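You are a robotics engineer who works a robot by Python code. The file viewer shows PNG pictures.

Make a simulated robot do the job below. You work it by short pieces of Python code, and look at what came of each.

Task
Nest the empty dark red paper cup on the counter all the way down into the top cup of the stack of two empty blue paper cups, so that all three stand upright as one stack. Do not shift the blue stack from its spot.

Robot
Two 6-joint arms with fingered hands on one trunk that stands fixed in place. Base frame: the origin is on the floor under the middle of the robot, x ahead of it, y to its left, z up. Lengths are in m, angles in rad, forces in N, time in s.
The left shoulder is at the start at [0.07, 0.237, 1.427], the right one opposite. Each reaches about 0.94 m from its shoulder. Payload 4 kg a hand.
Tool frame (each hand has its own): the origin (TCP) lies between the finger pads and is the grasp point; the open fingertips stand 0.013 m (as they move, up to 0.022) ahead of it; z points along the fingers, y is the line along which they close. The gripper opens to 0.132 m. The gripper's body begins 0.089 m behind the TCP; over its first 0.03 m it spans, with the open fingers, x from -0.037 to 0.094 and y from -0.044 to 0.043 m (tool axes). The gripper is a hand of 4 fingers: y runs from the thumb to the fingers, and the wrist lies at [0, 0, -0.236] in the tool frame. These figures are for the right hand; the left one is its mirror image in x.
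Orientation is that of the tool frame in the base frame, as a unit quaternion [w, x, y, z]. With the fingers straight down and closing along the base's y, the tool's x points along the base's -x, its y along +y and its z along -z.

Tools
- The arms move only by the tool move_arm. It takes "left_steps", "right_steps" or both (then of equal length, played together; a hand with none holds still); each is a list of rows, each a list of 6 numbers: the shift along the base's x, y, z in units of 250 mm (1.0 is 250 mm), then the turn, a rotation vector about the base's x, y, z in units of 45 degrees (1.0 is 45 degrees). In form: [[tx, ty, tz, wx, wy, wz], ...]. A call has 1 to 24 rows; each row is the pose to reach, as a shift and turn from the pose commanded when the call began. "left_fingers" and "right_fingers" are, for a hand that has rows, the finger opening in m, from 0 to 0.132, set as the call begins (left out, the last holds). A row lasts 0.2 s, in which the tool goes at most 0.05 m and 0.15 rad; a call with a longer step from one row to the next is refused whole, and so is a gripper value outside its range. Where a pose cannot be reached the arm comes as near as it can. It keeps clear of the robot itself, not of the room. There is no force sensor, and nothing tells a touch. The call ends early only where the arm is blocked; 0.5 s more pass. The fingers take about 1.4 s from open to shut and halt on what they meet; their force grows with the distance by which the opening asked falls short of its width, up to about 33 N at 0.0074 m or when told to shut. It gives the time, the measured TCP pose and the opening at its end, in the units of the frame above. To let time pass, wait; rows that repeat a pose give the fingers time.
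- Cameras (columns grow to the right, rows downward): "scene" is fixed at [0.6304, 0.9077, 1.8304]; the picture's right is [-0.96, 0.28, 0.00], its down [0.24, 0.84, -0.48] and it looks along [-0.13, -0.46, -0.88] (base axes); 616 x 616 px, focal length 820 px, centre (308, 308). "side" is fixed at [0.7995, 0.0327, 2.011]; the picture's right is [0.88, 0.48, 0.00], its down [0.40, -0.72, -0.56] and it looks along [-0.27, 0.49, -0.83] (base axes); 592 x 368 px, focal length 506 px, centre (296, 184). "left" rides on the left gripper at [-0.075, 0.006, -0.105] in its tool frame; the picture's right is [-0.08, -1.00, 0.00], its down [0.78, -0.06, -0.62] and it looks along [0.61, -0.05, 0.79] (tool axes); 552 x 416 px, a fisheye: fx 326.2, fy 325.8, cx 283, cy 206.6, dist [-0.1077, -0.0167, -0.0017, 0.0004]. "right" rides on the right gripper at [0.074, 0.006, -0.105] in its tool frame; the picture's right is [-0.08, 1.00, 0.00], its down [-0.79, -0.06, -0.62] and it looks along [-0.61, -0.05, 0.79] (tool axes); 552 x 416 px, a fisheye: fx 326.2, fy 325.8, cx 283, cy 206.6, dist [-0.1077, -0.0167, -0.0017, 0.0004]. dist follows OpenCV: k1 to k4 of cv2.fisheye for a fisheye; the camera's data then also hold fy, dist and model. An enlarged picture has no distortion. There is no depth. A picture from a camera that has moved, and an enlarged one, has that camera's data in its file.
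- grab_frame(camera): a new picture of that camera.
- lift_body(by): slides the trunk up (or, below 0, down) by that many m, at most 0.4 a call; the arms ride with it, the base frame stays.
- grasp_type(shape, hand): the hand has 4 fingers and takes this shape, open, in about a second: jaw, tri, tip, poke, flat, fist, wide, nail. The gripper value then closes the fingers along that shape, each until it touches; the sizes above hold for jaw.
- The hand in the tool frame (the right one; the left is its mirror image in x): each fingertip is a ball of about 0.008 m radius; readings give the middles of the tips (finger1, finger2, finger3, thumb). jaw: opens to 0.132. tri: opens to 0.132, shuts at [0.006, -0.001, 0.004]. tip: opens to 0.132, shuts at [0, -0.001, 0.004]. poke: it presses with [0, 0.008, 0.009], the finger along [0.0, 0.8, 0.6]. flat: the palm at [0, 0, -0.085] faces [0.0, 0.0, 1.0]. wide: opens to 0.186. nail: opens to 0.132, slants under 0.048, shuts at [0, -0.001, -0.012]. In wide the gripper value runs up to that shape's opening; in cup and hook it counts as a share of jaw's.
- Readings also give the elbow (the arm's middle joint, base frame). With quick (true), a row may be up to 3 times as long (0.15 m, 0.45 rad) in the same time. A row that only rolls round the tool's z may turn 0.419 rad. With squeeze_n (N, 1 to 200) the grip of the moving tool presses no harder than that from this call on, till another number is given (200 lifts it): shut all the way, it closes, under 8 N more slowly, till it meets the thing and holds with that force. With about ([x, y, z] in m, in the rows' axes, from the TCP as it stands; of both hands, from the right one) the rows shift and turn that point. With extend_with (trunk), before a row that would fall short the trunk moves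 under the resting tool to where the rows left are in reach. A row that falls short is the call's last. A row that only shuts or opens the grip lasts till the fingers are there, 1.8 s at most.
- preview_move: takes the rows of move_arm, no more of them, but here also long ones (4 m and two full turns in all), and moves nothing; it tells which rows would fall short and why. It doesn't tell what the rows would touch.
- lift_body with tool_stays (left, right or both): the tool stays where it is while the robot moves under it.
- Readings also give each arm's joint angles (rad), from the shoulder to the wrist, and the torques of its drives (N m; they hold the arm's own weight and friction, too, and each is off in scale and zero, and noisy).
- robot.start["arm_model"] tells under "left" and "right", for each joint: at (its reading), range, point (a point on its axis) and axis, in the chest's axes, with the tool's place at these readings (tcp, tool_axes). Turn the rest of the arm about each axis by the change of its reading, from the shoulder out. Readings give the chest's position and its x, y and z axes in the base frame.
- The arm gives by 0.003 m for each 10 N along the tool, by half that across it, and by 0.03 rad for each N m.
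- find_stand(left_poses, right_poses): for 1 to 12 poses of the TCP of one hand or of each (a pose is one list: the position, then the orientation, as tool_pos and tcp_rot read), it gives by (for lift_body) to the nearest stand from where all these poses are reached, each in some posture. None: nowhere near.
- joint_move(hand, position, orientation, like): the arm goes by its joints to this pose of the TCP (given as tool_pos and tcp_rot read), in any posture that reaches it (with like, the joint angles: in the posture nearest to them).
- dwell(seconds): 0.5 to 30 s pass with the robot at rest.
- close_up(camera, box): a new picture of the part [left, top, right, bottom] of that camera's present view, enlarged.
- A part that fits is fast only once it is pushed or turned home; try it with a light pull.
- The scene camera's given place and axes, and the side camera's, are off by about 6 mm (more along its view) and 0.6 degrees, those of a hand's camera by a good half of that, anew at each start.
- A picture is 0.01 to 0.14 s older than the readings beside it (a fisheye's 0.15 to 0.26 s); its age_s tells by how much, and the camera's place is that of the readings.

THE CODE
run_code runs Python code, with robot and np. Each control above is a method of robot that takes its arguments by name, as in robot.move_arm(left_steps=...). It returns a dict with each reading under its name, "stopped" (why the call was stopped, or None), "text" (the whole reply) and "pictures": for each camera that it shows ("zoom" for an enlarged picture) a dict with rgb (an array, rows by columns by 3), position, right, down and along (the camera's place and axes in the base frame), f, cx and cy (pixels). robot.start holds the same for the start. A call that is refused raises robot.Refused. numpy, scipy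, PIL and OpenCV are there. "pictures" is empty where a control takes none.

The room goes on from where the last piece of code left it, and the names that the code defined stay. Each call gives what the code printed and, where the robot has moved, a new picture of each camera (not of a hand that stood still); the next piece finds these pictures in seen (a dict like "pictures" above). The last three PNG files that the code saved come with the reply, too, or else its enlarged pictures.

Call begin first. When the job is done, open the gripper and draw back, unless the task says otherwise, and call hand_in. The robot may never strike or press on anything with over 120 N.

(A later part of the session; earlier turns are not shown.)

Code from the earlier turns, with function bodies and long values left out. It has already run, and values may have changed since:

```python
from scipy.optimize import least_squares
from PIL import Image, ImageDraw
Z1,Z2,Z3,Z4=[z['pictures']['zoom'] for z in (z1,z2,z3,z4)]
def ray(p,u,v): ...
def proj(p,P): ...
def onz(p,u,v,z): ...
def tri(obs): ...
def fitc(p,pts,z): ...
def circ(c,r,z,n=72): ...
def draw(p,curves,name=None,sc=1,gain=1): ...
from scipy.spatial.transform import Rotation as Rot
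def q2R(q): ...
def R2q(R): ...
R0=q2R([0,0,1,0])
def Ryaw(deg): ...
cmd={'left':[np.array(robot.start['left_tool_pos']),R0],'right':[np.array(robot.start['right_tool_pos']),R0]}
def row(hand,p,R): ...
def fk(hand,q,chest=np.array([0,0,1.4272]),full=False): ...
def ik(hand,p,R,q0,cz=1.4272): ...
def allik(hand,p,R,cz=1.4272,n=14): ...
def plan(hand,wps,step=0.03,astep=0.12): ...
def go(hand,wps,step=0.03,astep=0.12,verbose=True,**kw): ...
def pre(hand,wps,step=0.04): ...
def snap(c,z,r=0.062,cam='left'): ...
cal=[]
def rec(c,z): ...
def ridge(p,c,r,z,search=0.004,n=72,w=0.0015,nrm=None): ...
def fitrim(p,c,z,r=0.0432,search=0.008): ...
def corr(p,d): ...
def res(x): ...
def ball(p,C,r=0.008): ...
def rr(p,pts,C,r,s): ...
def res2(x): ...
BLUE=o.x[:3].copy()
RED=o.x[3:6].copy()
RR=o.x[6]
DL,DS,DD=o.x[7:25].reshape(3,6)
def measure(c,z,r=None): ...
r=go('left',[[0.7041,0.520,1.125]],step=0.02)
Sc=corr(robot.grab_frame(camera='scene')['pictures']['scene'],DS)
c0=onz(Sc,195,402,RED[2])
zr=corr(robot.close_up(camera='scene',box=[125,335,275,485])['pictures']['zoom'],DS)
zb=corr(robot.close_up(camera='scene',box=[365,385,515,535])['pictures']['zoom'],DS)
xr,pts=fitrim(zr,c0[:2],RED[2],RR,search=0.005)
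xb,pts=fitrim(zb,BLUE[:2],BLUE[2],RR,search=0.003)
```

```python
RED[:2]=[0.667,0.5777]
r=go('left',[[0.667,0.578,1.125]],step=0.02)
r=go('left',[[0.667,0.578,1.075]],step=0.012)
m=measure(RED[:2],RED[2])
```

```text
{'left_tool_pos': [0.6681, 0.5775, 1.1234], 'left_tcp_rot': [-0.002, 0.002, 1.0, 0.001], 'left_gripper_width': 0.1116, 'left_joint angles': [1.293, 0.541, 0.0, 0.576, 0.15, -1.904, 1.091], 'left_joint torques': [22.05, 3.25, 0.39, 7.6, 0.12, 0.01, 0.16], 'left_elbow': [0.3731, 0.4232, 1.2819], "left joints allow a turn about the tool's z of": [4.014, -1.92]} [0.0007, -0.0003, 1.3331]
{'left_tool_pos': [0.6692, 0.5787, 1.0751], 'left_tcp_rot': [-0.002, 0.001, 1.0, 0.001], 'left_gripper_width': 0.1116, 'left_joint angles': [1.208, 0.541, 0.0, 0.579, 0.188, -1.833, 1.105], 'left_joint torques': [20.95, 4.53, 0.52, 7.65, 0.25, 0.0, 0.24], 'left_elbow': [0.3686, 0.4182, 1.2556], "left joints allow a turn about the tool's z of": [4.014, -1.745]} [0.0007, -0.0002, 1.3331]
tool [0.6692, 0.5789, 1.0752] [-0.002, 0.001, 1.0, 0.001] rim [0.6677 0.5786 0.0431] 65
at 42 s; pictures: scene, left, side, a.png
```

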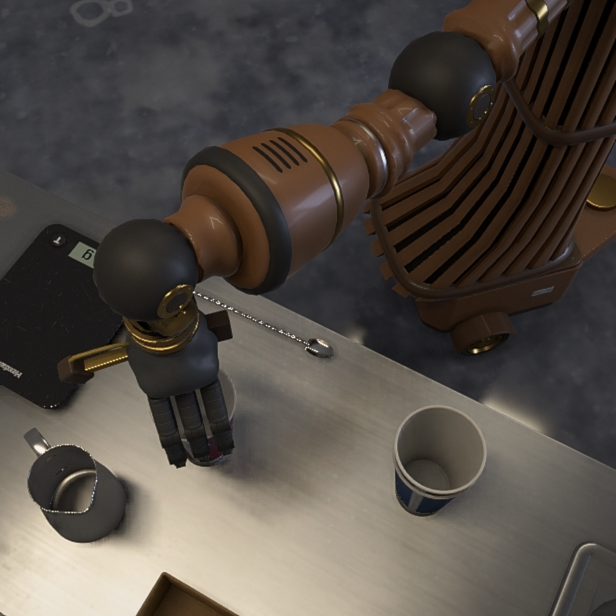

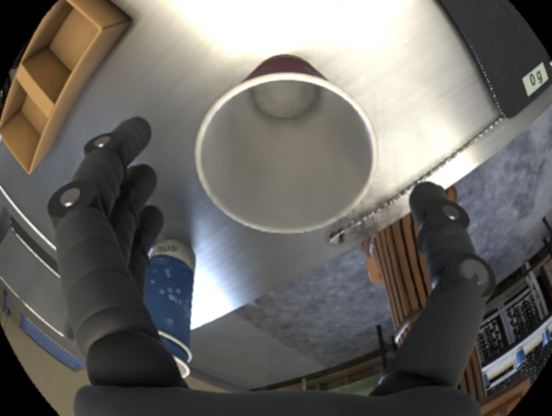

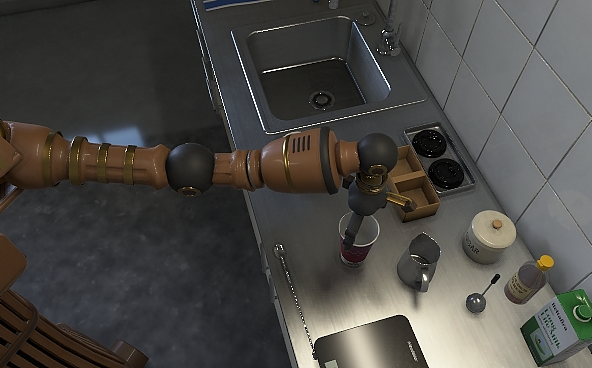

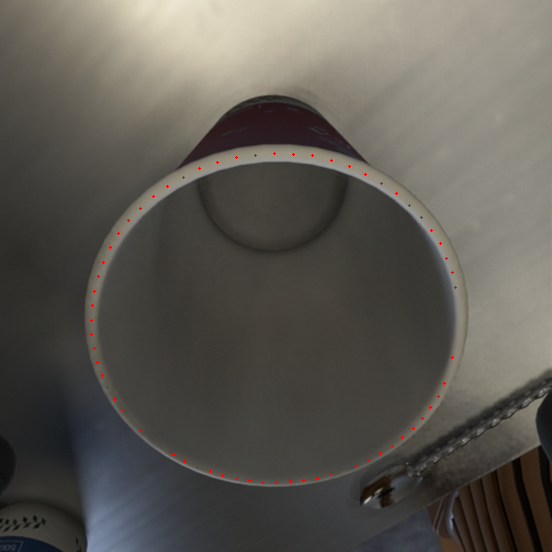

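```python
r=go('left',[[0.6658,0.578,1.0405]],step=0.009)
m=measure(RED[:2],RED[2])
```

```text
{'left_tool_pos': [0.6661, 0.5774, 1.0403], 'left_tcp_rot': [-0.002, 0.001, 1.0, 0.001], 'left_gripper_width': 0.1116, 'left_joint angles': [1.159, 0.539, 0.0, 0.564, 0.211, -1.773, 1.107], 'left_joint torques': [21.25, 4.92, 0.6, 8.48, 0.19, 0.02, 0.22], 'left_elbow': [0.3625, 0.4195, 1.2398], "left joints allow a turn about the tool's z of": [4.014, -1.745]} [0.0006, -0.0003, 1.3331]
tool [0.6661, 0.5775, 1.0403] [-0.002, 0.001, 1.0, 0.001] rim [0.6674 0.5775 0.0429] 46
at 44 s; pictures: scene, left, side, a.png
```

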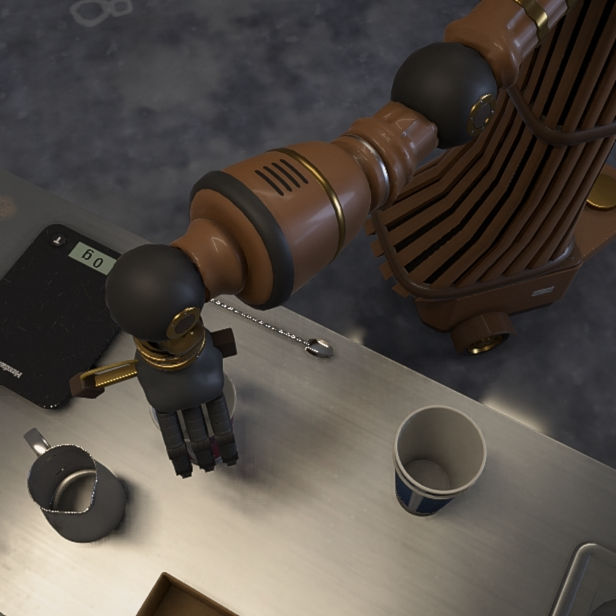

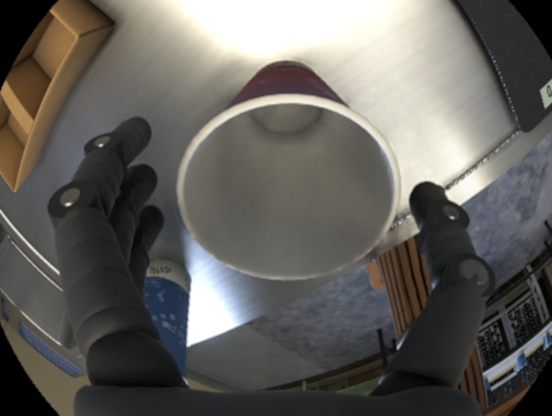

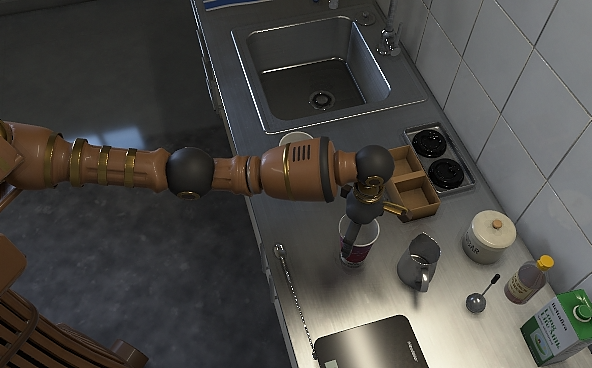

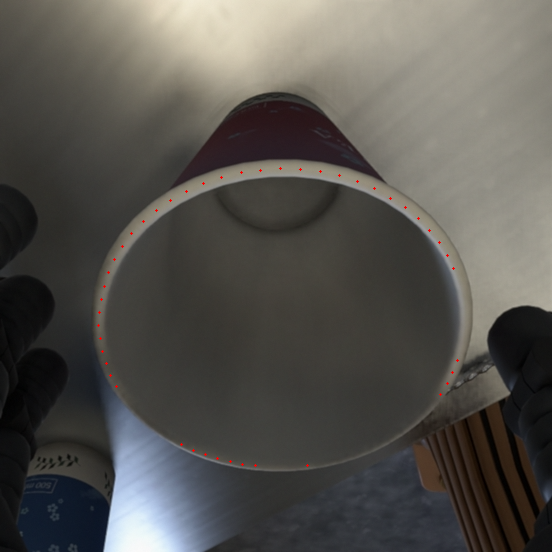

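```python
r=go('left',[[0.6668,0.5785,1.0405]],left_fingers=0.094,squeeze_n=3)
r=robot.dwell(seconds=0.8);print(r['left_tool_pos'],r['left_gripper_width'],r['left_fingertips'])
BOX=[150,40,430,320]
ref=dict(r=r,z=corr(robot.close_up(camera='left',box=BOX)['pictures']['zoom'],DL))
r=robot.move_arm(left_steps=[[0]*6]*8,left_fingers=0.0,squeeze_n=3)
r=robot.dwell(seconds=1.0);print(r['text'])
g1=dict(r=r,z=corr(robot.close_up(camera='left',box=BOX)['pictures']['zoom'],DL))
W=Image.new('RGB',(1104,552));W.paste(Image.fromarray(ref['z']['rgb']),(0,0));W.paste(Image.fromarray(g1['z']['rgb']),(552,0));W.save('a.png')
```

```text
{'left_tool_pos': [0.6663, 0.5769, 1.04], 'left_tcp_rot': [-0.002, 0.001, 1.0, 0.001], 'left_gripper_width': 0.1, 'left_joint angles': [1.168, 0.538, 0.0, 0.55, 0.206, -1.766, 1.105], 'left_joint torques': [21.32, 4.25, -0.05, 7.85, 0.08, 0.2, 0.16], 'left_elbow': [0.3647, 0.419, 1.242], "left joints allow a turn about the tool's z of": [4.014, -1.745]} [0.0006, -0.0001, 1.3331]
[0.6664, 0.5769, 1.0399] 0.0945 [[-0.0235, 0.0551, 0.0045], [-0.0004, 0.0554, 0.0052], [0.0232, 0.0552, 0.0052], [-0.0002, -0.0575, 0.0041]]
clock: 49.1
left_tool_pos: [0.6664, 0.5769, 1.0399]
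left_tcp_rot: [-0.002, 0.001, 1.0, 0.001]
left_gripper_width: 0.0739
left_shape: jaw
left_fingertips: [[-0.0224, 0.0406, 0.0062], [0.0002, 0.0477, 0.0051], [0.0233, 0.0404, 0.0066], [0.0004, -0.0496, 0.0034]]
left_joint angles: [1.166, 0.538, 0.0, 0.552, 0.206, -1.766, 1.105]
left_joint torques: [21.09, 5.32, 0.75, 8.07, 0.16, 0.06, 0.18]
left_elbow: [0.3647, 0.419, 1.242]
right_tool_pos: [0.698, -0.2369, 1.0166]
right_tcp_rot: [0.0, 0.0, 1.0, 0.0]
right_gripper_width: 0.132
right_shape: jaw
right_fingertips: [[0.0229, 0.074, 0.0047], [0.0001, 0.0735, 0.0053], [-0.0229, 0.0737, 0.0056], [-0.0004, -0.075, 0.0042]]
right_joint angles: [0.92, 0.0, 0.0, 1.075, 0.0, -1.995, -1.571]
right_joint torques: [28.37, -0.97, -0.88, 4.85, 0.16, -0.28, 0.14]
right_elbow: [0.3731, -0.2371, 1.141]
trunk travel left (down, up): [-0.815, 0.125]
chest position: [0.0006, -0.0001, 1.3331]
chest axes: [[1.0, 0.0, -0.0004], [0.0, 1.0, -0.0001], [0.0004, 0.0001, 1.0]]
at 49 s; pictures: scene, left, side, a.png
```

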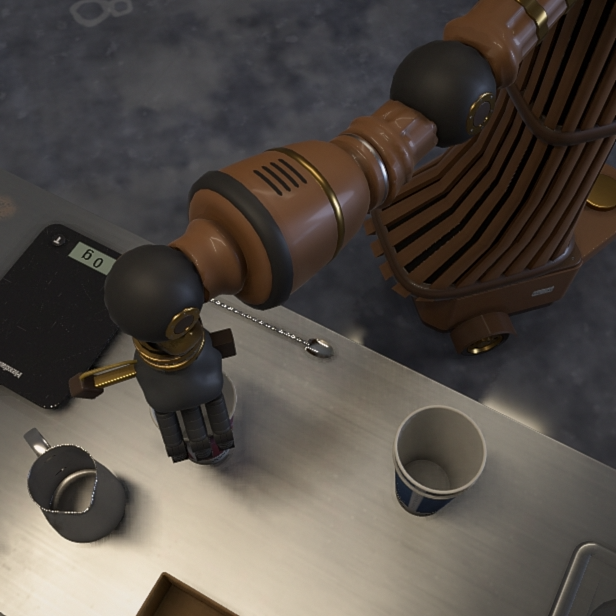

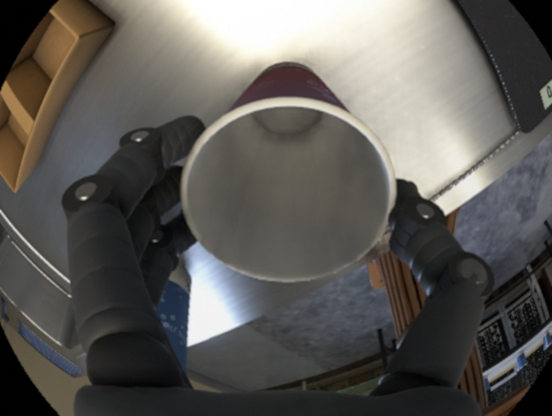

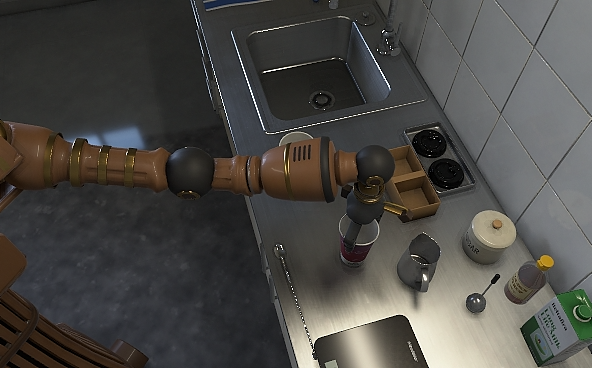

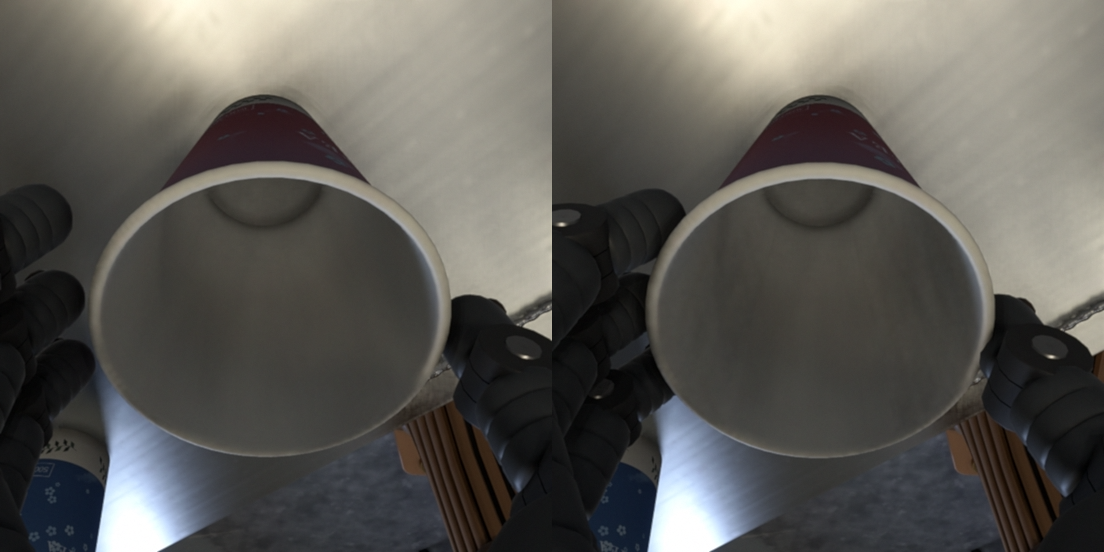

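```python
r=robot.move_arm(left_steps=[[0]*6]*4,left_fingers=0.0,squeeze_n=2)
print(r['left_gripper_width'],r['left_fingertips'])
r=go('left',[[0.6668,0.5785,1.07]],step=0.006)
r=robot.dwell(seconds=0.7);print(r['left_gripper_width'],r['left_fingertips'])
g2=dict(r=r,z=corr(robot.close_up(camera='left',box=BOX)['pictures']['zoom'],DL))
W=Image.new('RGB',(1104,552));W.paste(Image.fromarray(g1['z']['rgb']),(0,0));W.paste(Image.fromarray(g2['z']['rgb']),(552,0));W.save('a.png')
```

```text
0.0733 [[-0.0224, 0.0406, 0.0062], [0.0002, 0.0477, 0.0051], [0.0242, 0.0414, 0.0045], [0.0004, -0.0496, 0.0034]]
{'left_tool_pos': [0.6686, 0.5785, 1.0685], 'left_tcp_rot': [-0.002, 0.001, 1.0, 0.001], 'left_gripper_width': 0.0733, 'left_joint angles': [1.203, 0.541, 0.0, 0.572, 0.192, -1.82, 1.103], 'left_joint torques': [21.14, 4.37, 0.38, 7.29, 0.04, 0.13, 0.1], 'left_elbow': [0.3672, 0.4218, 1.251], "left joints allow a turn about the tool's z of": [4.014, -1.745]} [0.0006, -0.0003, 1.3331]
0.0733 [[-0.0236, 0.0399, 0.0051], [0.0002, 0.0477, 0.0051], [0.0228, 0.0419, 0.0053], [0.0004, -0.0496, 0.0034]]
at 52 s; pictures: scene, left, side, a.png
```

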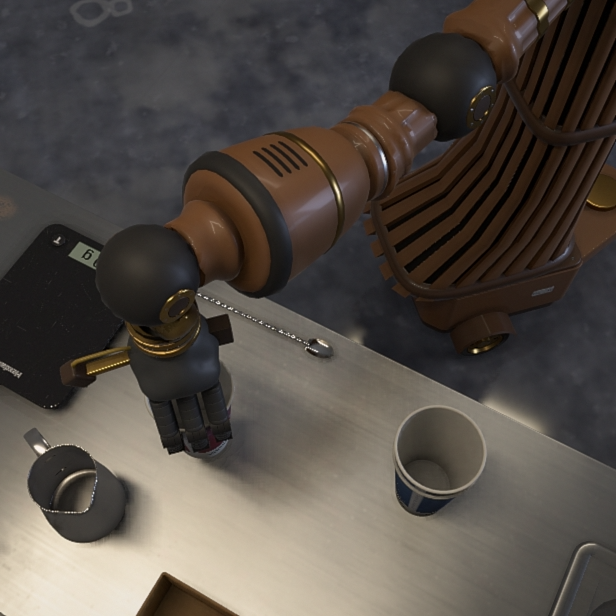

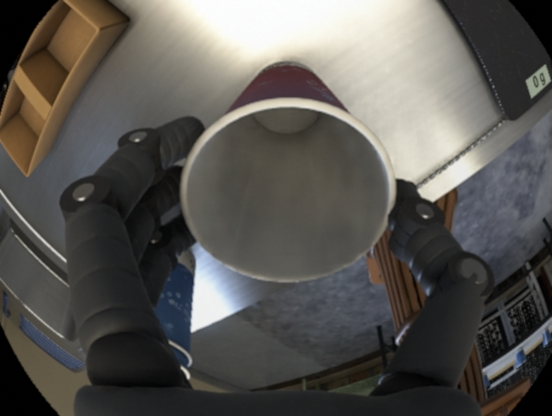

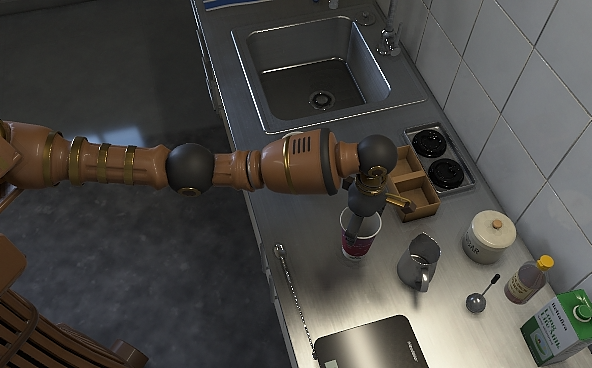

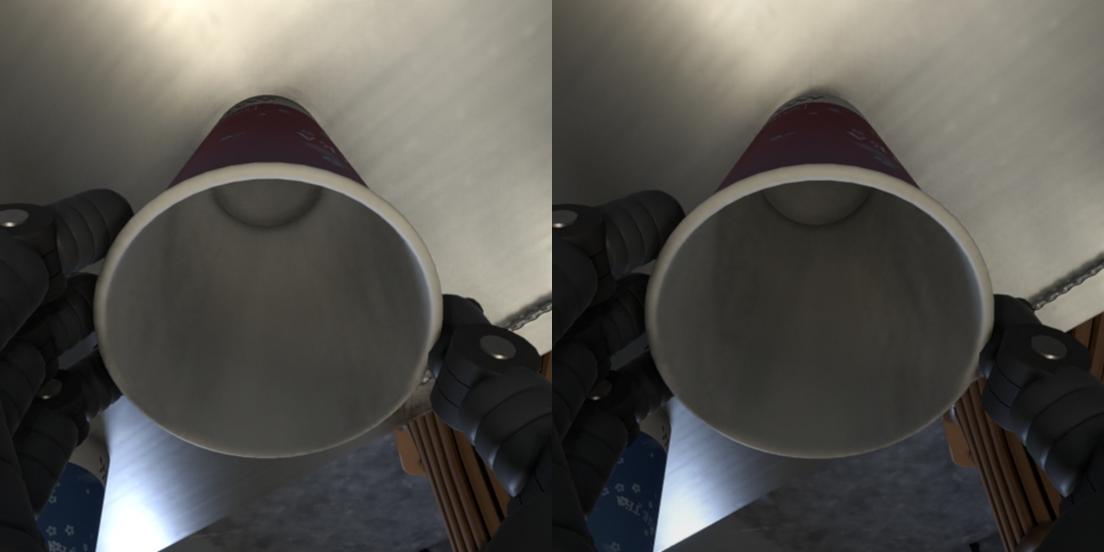

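```python
r=robot.lift_body(by=0.118);print(r['left_tool_pos'],r['chest position'],r['left_gripper_width'])
cmd['left'][0]=cmd['left'][0]+[0,0,0.118];cmd['right'][0]=cmd['right'][0]+[0,0,0.118]
wp=[[0.62,0.635,1.205],[0.56,0.695,1.215],[0.50,0.72,1.215],[0.4465,0.7013,1.215]]
q=np.array(r['left_joint angles'])
for p,R in plan('left',wp,0.03):
    q,e=ik('left',p,R,q,r['chest position'][2]);print(np.round(p,3),np.round(q,2),round(e,4))
pre('left',wp+[[0.4465,0.7013,1.075]],0.03)
```

```text
[0.6674, 0.5786, 1.1869] [-0.0002, 0.0004, 1.4503] 0.0733
[0.651 0.597 1.194] [ 1.17  0.59  0.    0.63  0.23 -1.86  1.09] 0.0
[0.636 0.616 1.199] [ 1.15  0.63  0.    0.67  0.26 -1.88  1.07] 0.0
[0.62  0.635 1.205] [ 1.13  0.67  0.    0.69  0.28 -1.9   1.04] 0.0
[0.6   0.655 1.208] [ 1.1   0.72  0.    0.74  0.33 -1.92  1.02] 0.0
[0.58  0.675 1.212] [ 1.06  0.77  0.    0.76  0.37 -1.93  1.  ] 0.0
[0.56  0.695 1.215] [ 1.04  0.83  0.    0.78  0.41 -1.94  0.97] 0.0
[0.54  0.703 1.215] [ 0.96  0.88  0.    0.86  0.5  -1.96  0.99] 0.0
[0.52  0.712 1.215] [ 0.89  0.94  0.    0.92  0.59 -1.97  1.01] 0.0
[0.5   0.72  1.215] [ 0.81  1.    0.    0.98  0.68 -1.97  1.04] 0.0
[0.473 0.711 1.215] [ 0.62  1.11  0.    1.14  0.91 -1.96  1.16] 0.0
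[0.446 0.701 1.215] [ 0.38  1.28  0.    1.28  1.18 -1.86  1.28] 0.0
every row is in reach
left fingertips at the last pose, as now bent (base frame): [[0.47, 0.741, 1.07], [0.447, 0.748, 1.07], [0.424, 0.743, 1.07], [0.447, 0.651, 1.072]]
at 54 s; pictures: scene, right, left, side
```

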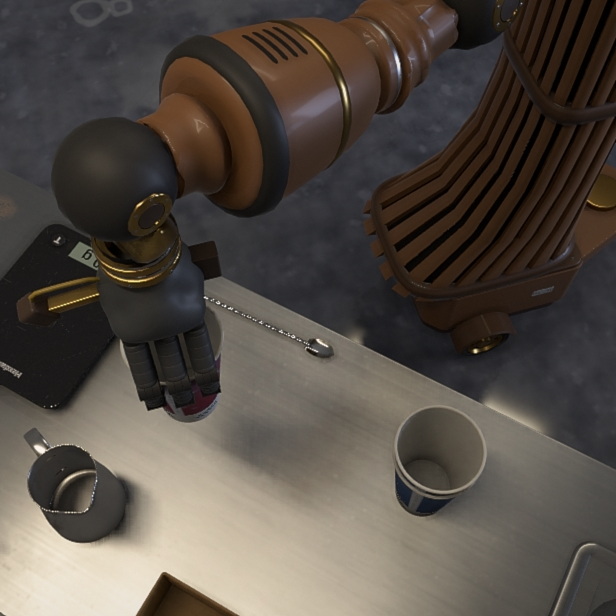

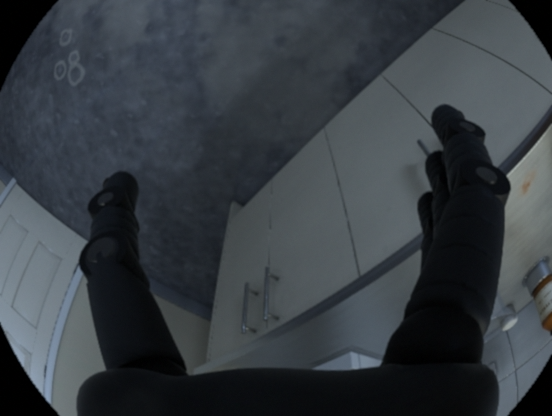

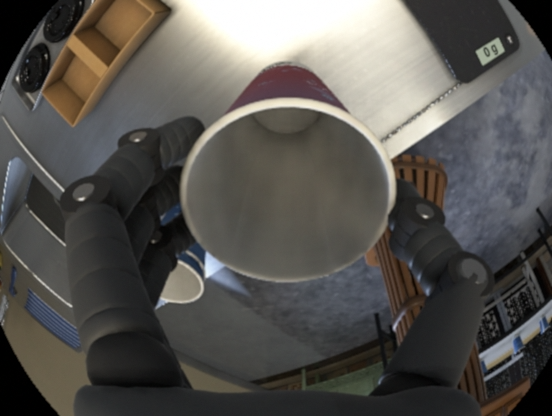

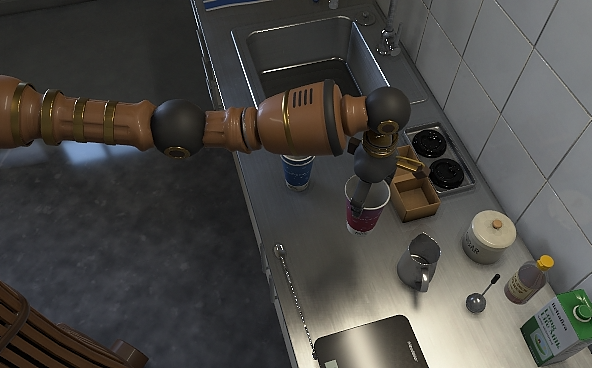

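```python
wp[-1]=[0.4455,0.7007,1.215]
r=go('left',wp,step=0.018)
r=robot.dwell(seconds=0.7);print(r['left_tool_pos'],r['left_tcp_rot'],r['left_gripper_width'])
def look(r,name='a.png'):
    zl=corr(robot.close_up(camera='left',box=[150,20,430,300])['pictures']['zoom'],DL)
    zs=corr(robot.close_up(camera='scene',box=[355,365,535,545])['pictures']['zoom'],DS)
    zd=corr(robot.close_up(camera='side',box=[230,100,370,200])['pictures']['zoom'],DD)
    cs=[circ(BLUE[:2],RR,BLUE[2],24)]
    W=Image.new('RGB',(552+616+740,616));W.paste(draw(zl,cs),(0,0));W.paste(draw(zs,cs),(552,0));W.paste(draw(zd,cs,gain=1.4).resize((740,460),Image.LANCZOS),(1168,0));W.save(name)
    return zl,zs,zd
L=look(r)
```

```text
{'left_tool_pos': [0.4465, 0.7003, 1.2147], 'left_tcp_rot': [-0.002, 0.002, 1.0, 0.001], 'left_gripper_width': 0.0733, 'left_joint angles': [0.377, 1.283, 0.0, 1.29, 1.189, -1.855, 1.285], 'left_joint torques': [9.23, 18.47, -0.11, 2.78, 0.17, 0.03, 0.15], 'left_elbow': [0.1389, 0.5798, 1.3668], "left joints allow a turn about the tool's z of": [4.189, -1.571]} [-0.0008, -0.0001, 1.4509]
[0.4467, 0.7009, 1.2145] [-0.002, 0.001, 1.0, 0.001] 0.0733
at 59 s; pictures: scene, left, side, a.png
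```

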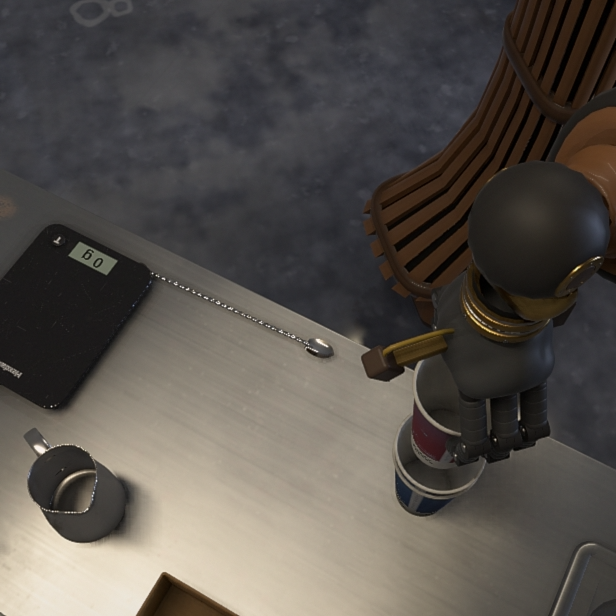

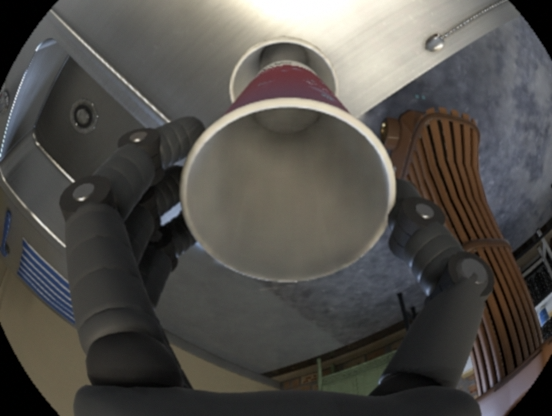

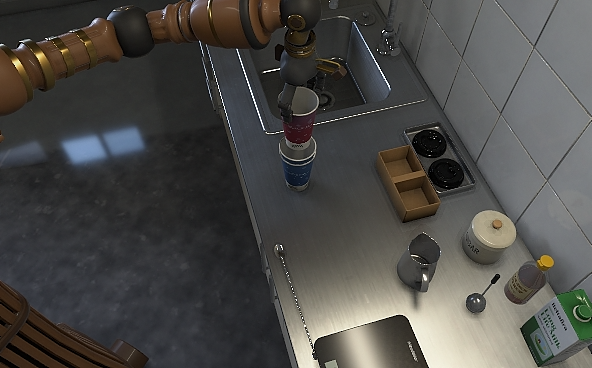

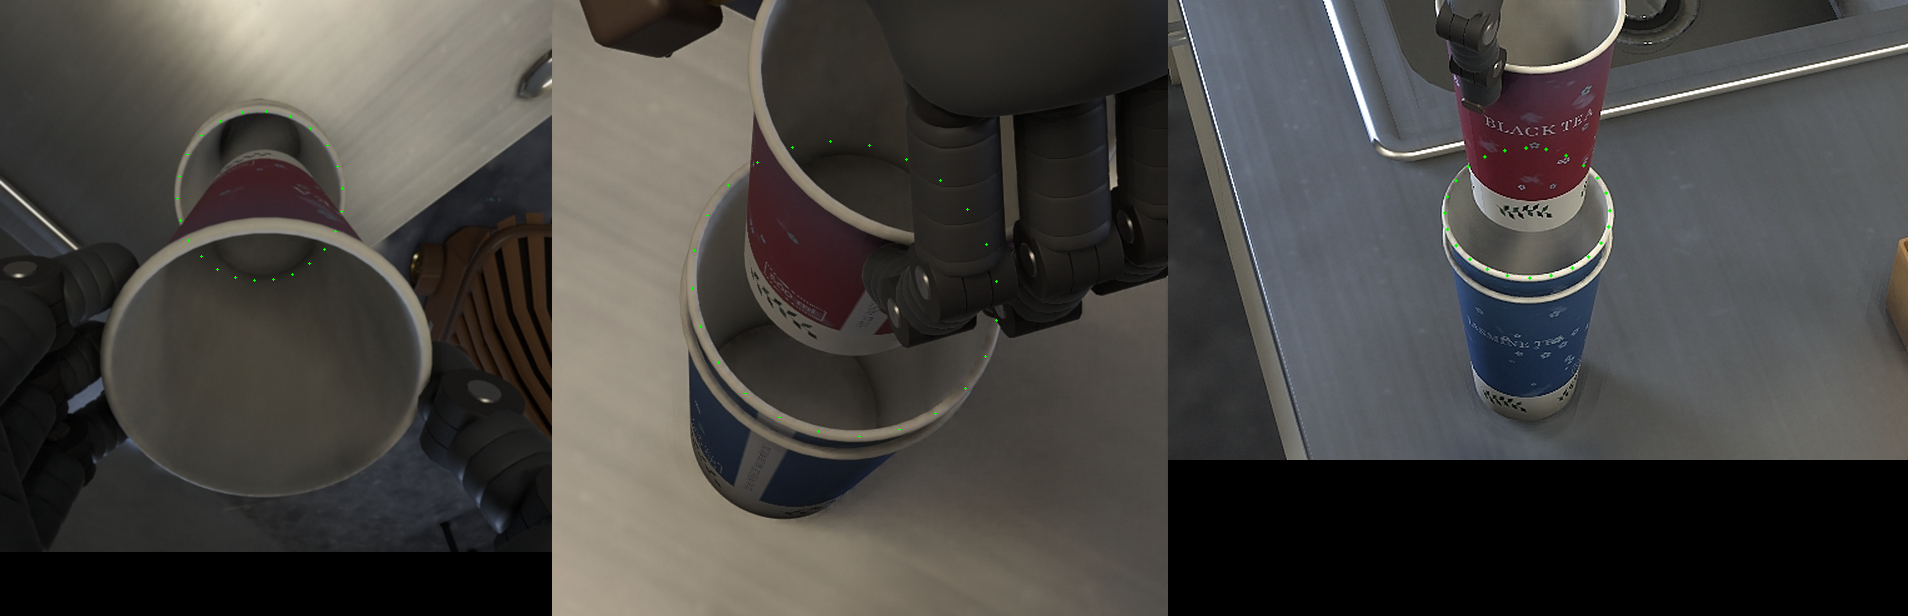

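```python
zl,zs,zd=L
def fitfix(p,pts,z,r):
    Q=np.array([onz(p,u,v,z)[:2] for u,v in pts]);o=least_squares(lambda a:np.hypot(*(Q-a).T)-r,BLUE[:2]);return np.round(o.x-BLUE[:2],4),np.round(np.abs(o.fun).max(),4)
for z in (1.086,1.089,1.092):
    print(z,fitfix(zs,[(215,322),(250,345),(295,355),(335,351)],z,0.0298),fitfix(zd,[(261.6,180),(288,185),(315,179)],z,0.0298))
cs=[circ(BLUE[:2],0.0298,1.089,36),circ(BLUE[:2],RR,1.2145+0.0055,36)]
W=Image.new('RGB',(552+616+740,616));W.paste(draw(zl,cs),(0,0));W.paste(draw(zs,cs),(552,0));W.paste(draw(zd,cs,gain=1.4).resize((740,460),Image.LANCZOS),(1168,0));W.save('a.png')
print(fitrim(zl,BLUE[:2],1.22,RR,0.003)[0]-[*BLUE[:2],0])
```

```text
1.086 (array([ 0.0026, -0.0035]), np.float64(0.0003)) (array([-0.   , -0.001]), np.float64(0.0005))
1.089 (array([ 0.0033, -0.0027]), np.float64(0.0003)) (array([ 0.0011, -0.0031]), np.float64(0.0005))
1.092 (array([ 0.004, -0.002]), np.float64(0.0003)) (array([ 0.0022, -0.0051]), np.float64(0.0005))
[ 0.00144644 -0.00060086  0.04181131]
at 59 s; pictures: a.png
```

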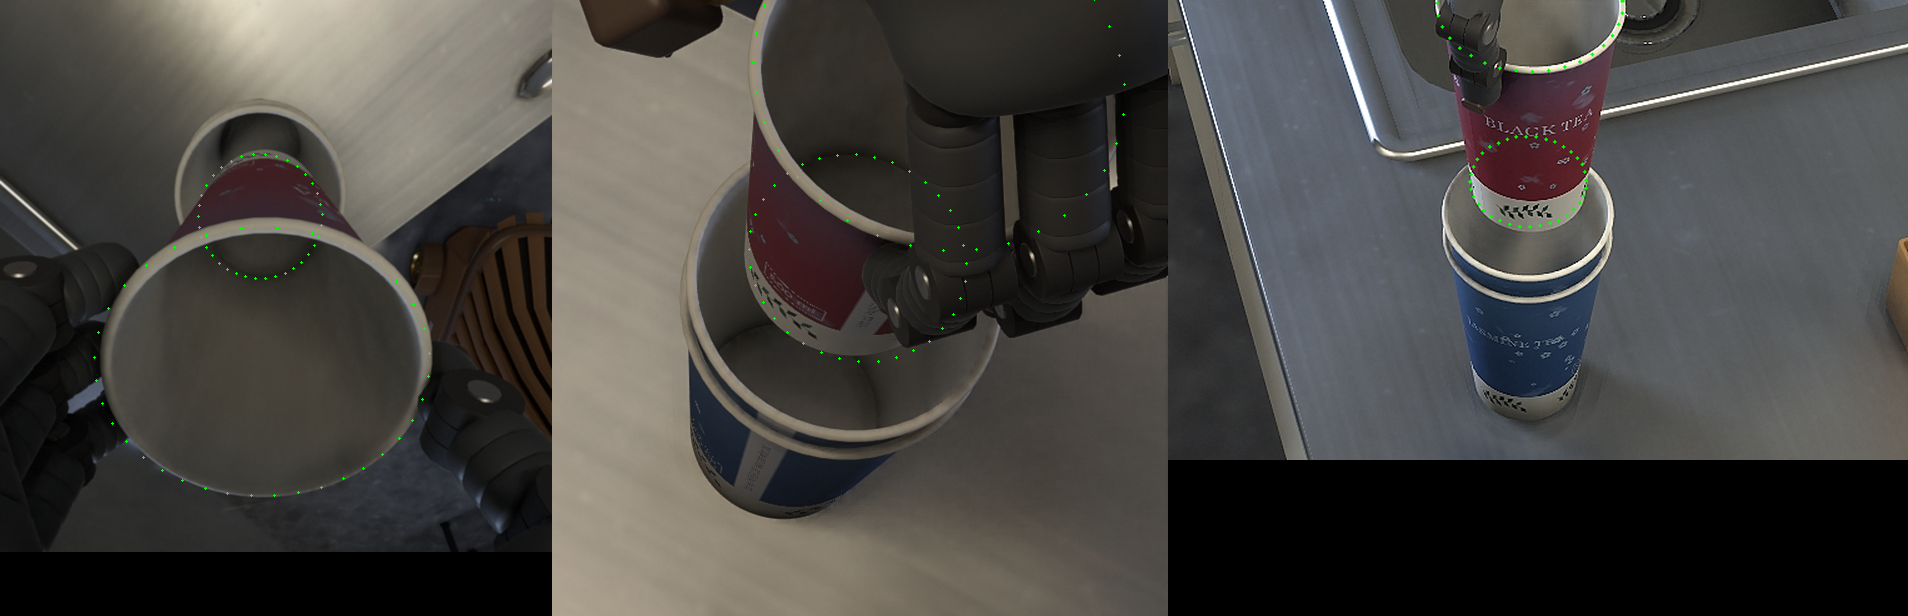

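```python
Rc=Rot.from_rotvec([0.016,0.008,0])*R0
r=go('left',[([0.4445,0.7013,1.20],Rc),([0.4445,0.7013,1.125],Rc)],step=0.007)
r=robot.dwell(seconds=0.7);print(r['left_tool_pos'],r['left_tcp_rot'],r['left_gripper_width'])
def look2(r,dz=0.0055):
    zl=corr(robot.close_up(camera='left',box=[150,20,430,300])['pictures']['zoom'],DL)
    zs=corr(robot.close_up(camera='scene',box=[365,385,515,535])['pictures']['zoom'],DS)
    zd=corr(robot.close_up(camera='side',box=[230,105,370,197])['pictures']['zoom'],DD)
    cs=[circ(BLUE[:2],RR,BLUE[2],24),circ(BLUE[:2],RR,r['left_tool_pos'][2]+dz,24)]
    W=Image.new('RGB',(552+616+740,616));W.paste(draw(zl,cs),(0,0));W.paste(draw(zs,cs),(552,0));W.paste(draw(zd,cs,gain=1.4).resize((740,460),Image.LANCZOS),(1168,0));W.save('a.png')
    return zl,zs,zd
L=look2(r)
```

```text
{'left_tool_pos': [0.4455, 0.7024, 1.1247], 'left_tcp_rot': [-0.004, 0.002, 1.0, 0.009], 'left_gripper_width': 0.0733, 'left_joint angles': [0.22, 1.22, 0.0, 1.269, 1.154, -1.681, 1.279], 'left_joint torques': [8.63, 18.68, 0.06, 3.3, 0.08, 0.04, 0.06], 'left_elbow': [0.1267, 0.5718, 1.3381], "left joints allow a turn about the tool's z of": [4.189, -1.571]} [0.0002, 0.0003, 1.4491]
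[0.4457, 0.7023, 1.1247] [-0.004, 0.002, 1.0, 0.009] 0.0733
at 63 s; pictures: scene, left, side, a.png
```

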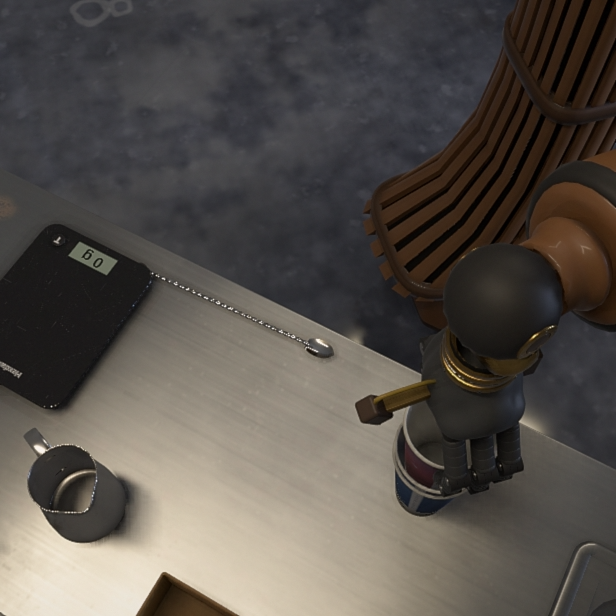

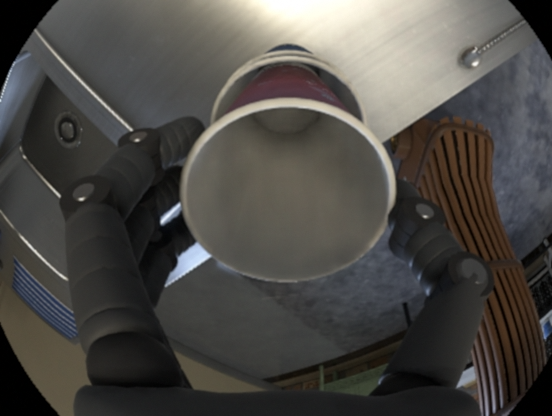

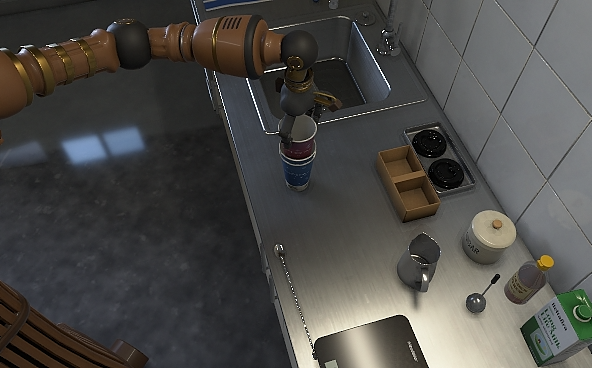

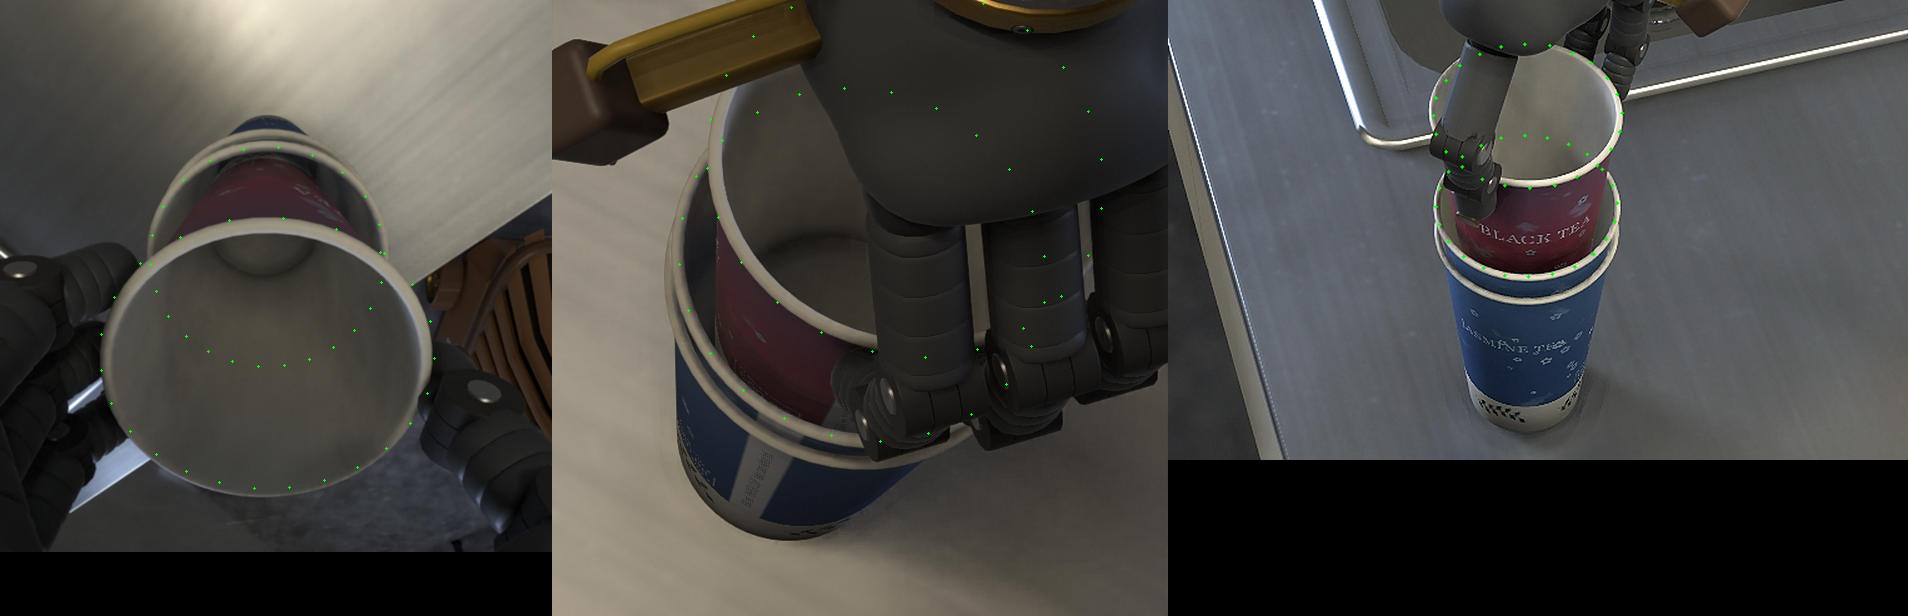

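```python
r=go('left',[([0.4449,0.7008,1.091],Rc)],step=0.003)
r=robot.dwell(seconds=0.7);print(r['left_tool_pos'],r['left_tcp_rot'],r['left_gripper_width'])
L=look2(r)
```

```text
{'left_tool_pos': [0.4448, 0.7003, 1.0919], 'left_tcp_rot': [-0.005, 0.002, 1.0, 0.009], 'left_gripper_width': 0.0733, 'left_joint angles': [0.208, 1.166, 0.0, 1.237, 1.105, -1.641, 1.26], 'left_joint torques': [8.96, 18.82, 0.06, 3.37, 0.17, 0.11, 0.11], 'left_elbow': [0.1285, 0.5689, 1.3182], "left joints allow a turn about the tool's z of": [4.189, -1.745]} [0.0004, 0.0003, 1.4491]
[0.4449, 0.7002, 1.092] [-0.004, 0.002, 1.0, 0.009] 0.0733
at 67 s; pictures: scene, left, side, a.png
```

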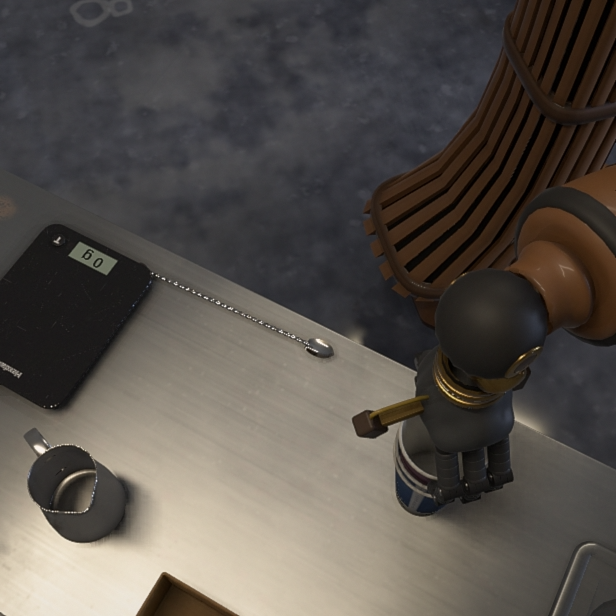

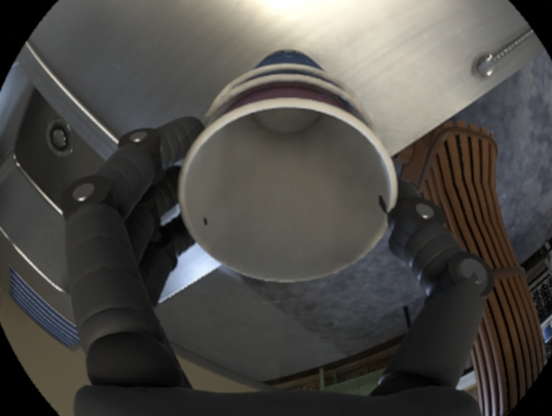

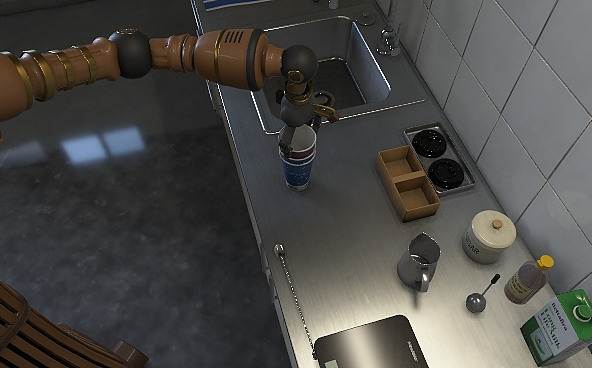

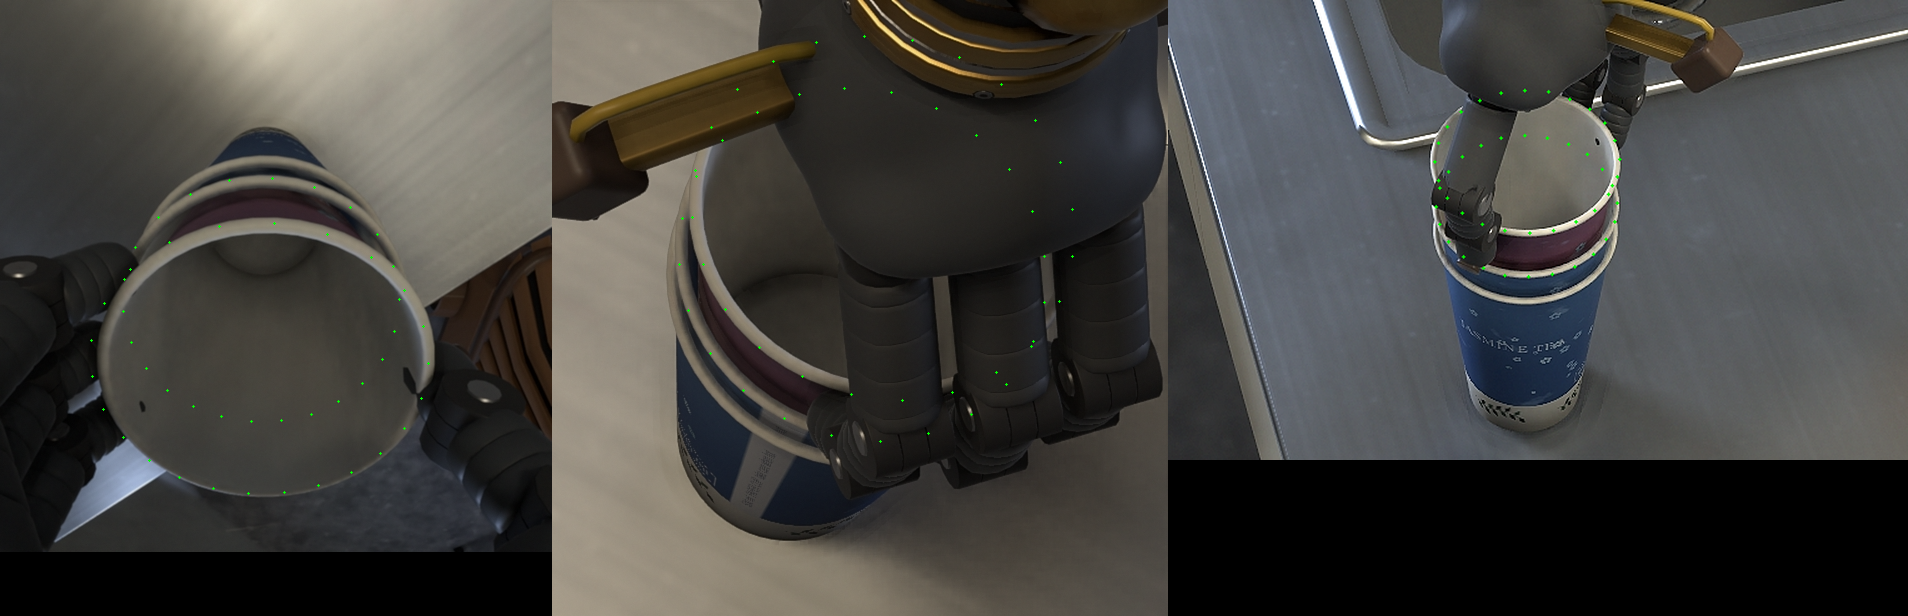

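```python
r=go('left',[([0.4457,0.7016,1.0812],Rc)],step=0.0015)
r=robot.dwell(seconds=0.7);print(r['left_tool_pos'],r['left_tcp_rot'],r['left_gripper_width'],r['left_fingertips'])
L=look2(r)
```

```text
{'left_tool_pos': [0.4457, 0.7012, 1.0827], 'left_tcp_rot': [-0.004, 0.002, 1.0, 0.009], 'left_gripper_width': 0.0727, 'left_joint angles': [0.211, 1.147, 0.0, 1.22, 1.086, -1.63, 1.248], 'left_joint torques': [8.33, 18.12, -0.03, 3.01, 0.14, 0.01, 0.19], 'left_elbow': [0.1304, 0.5625, 1.31], "left joints allow a turn about the tool's z of": [4.189, -1.745]} [0.0003, 0.0002, 1.4491]
[0.446, 0.701, 1.0829] [-0.004, 0.002, 1.0, 0.009] 0.0722 [[-0.0237, 0.0396, 0.0057], [-0.0008, 0.0463, 0.0047], [0.0226, 0.0416, 0.005], [-0.0007, -0.0491, 0.0025]]
at 70 s; pictures: scene, left, side, a.png
```

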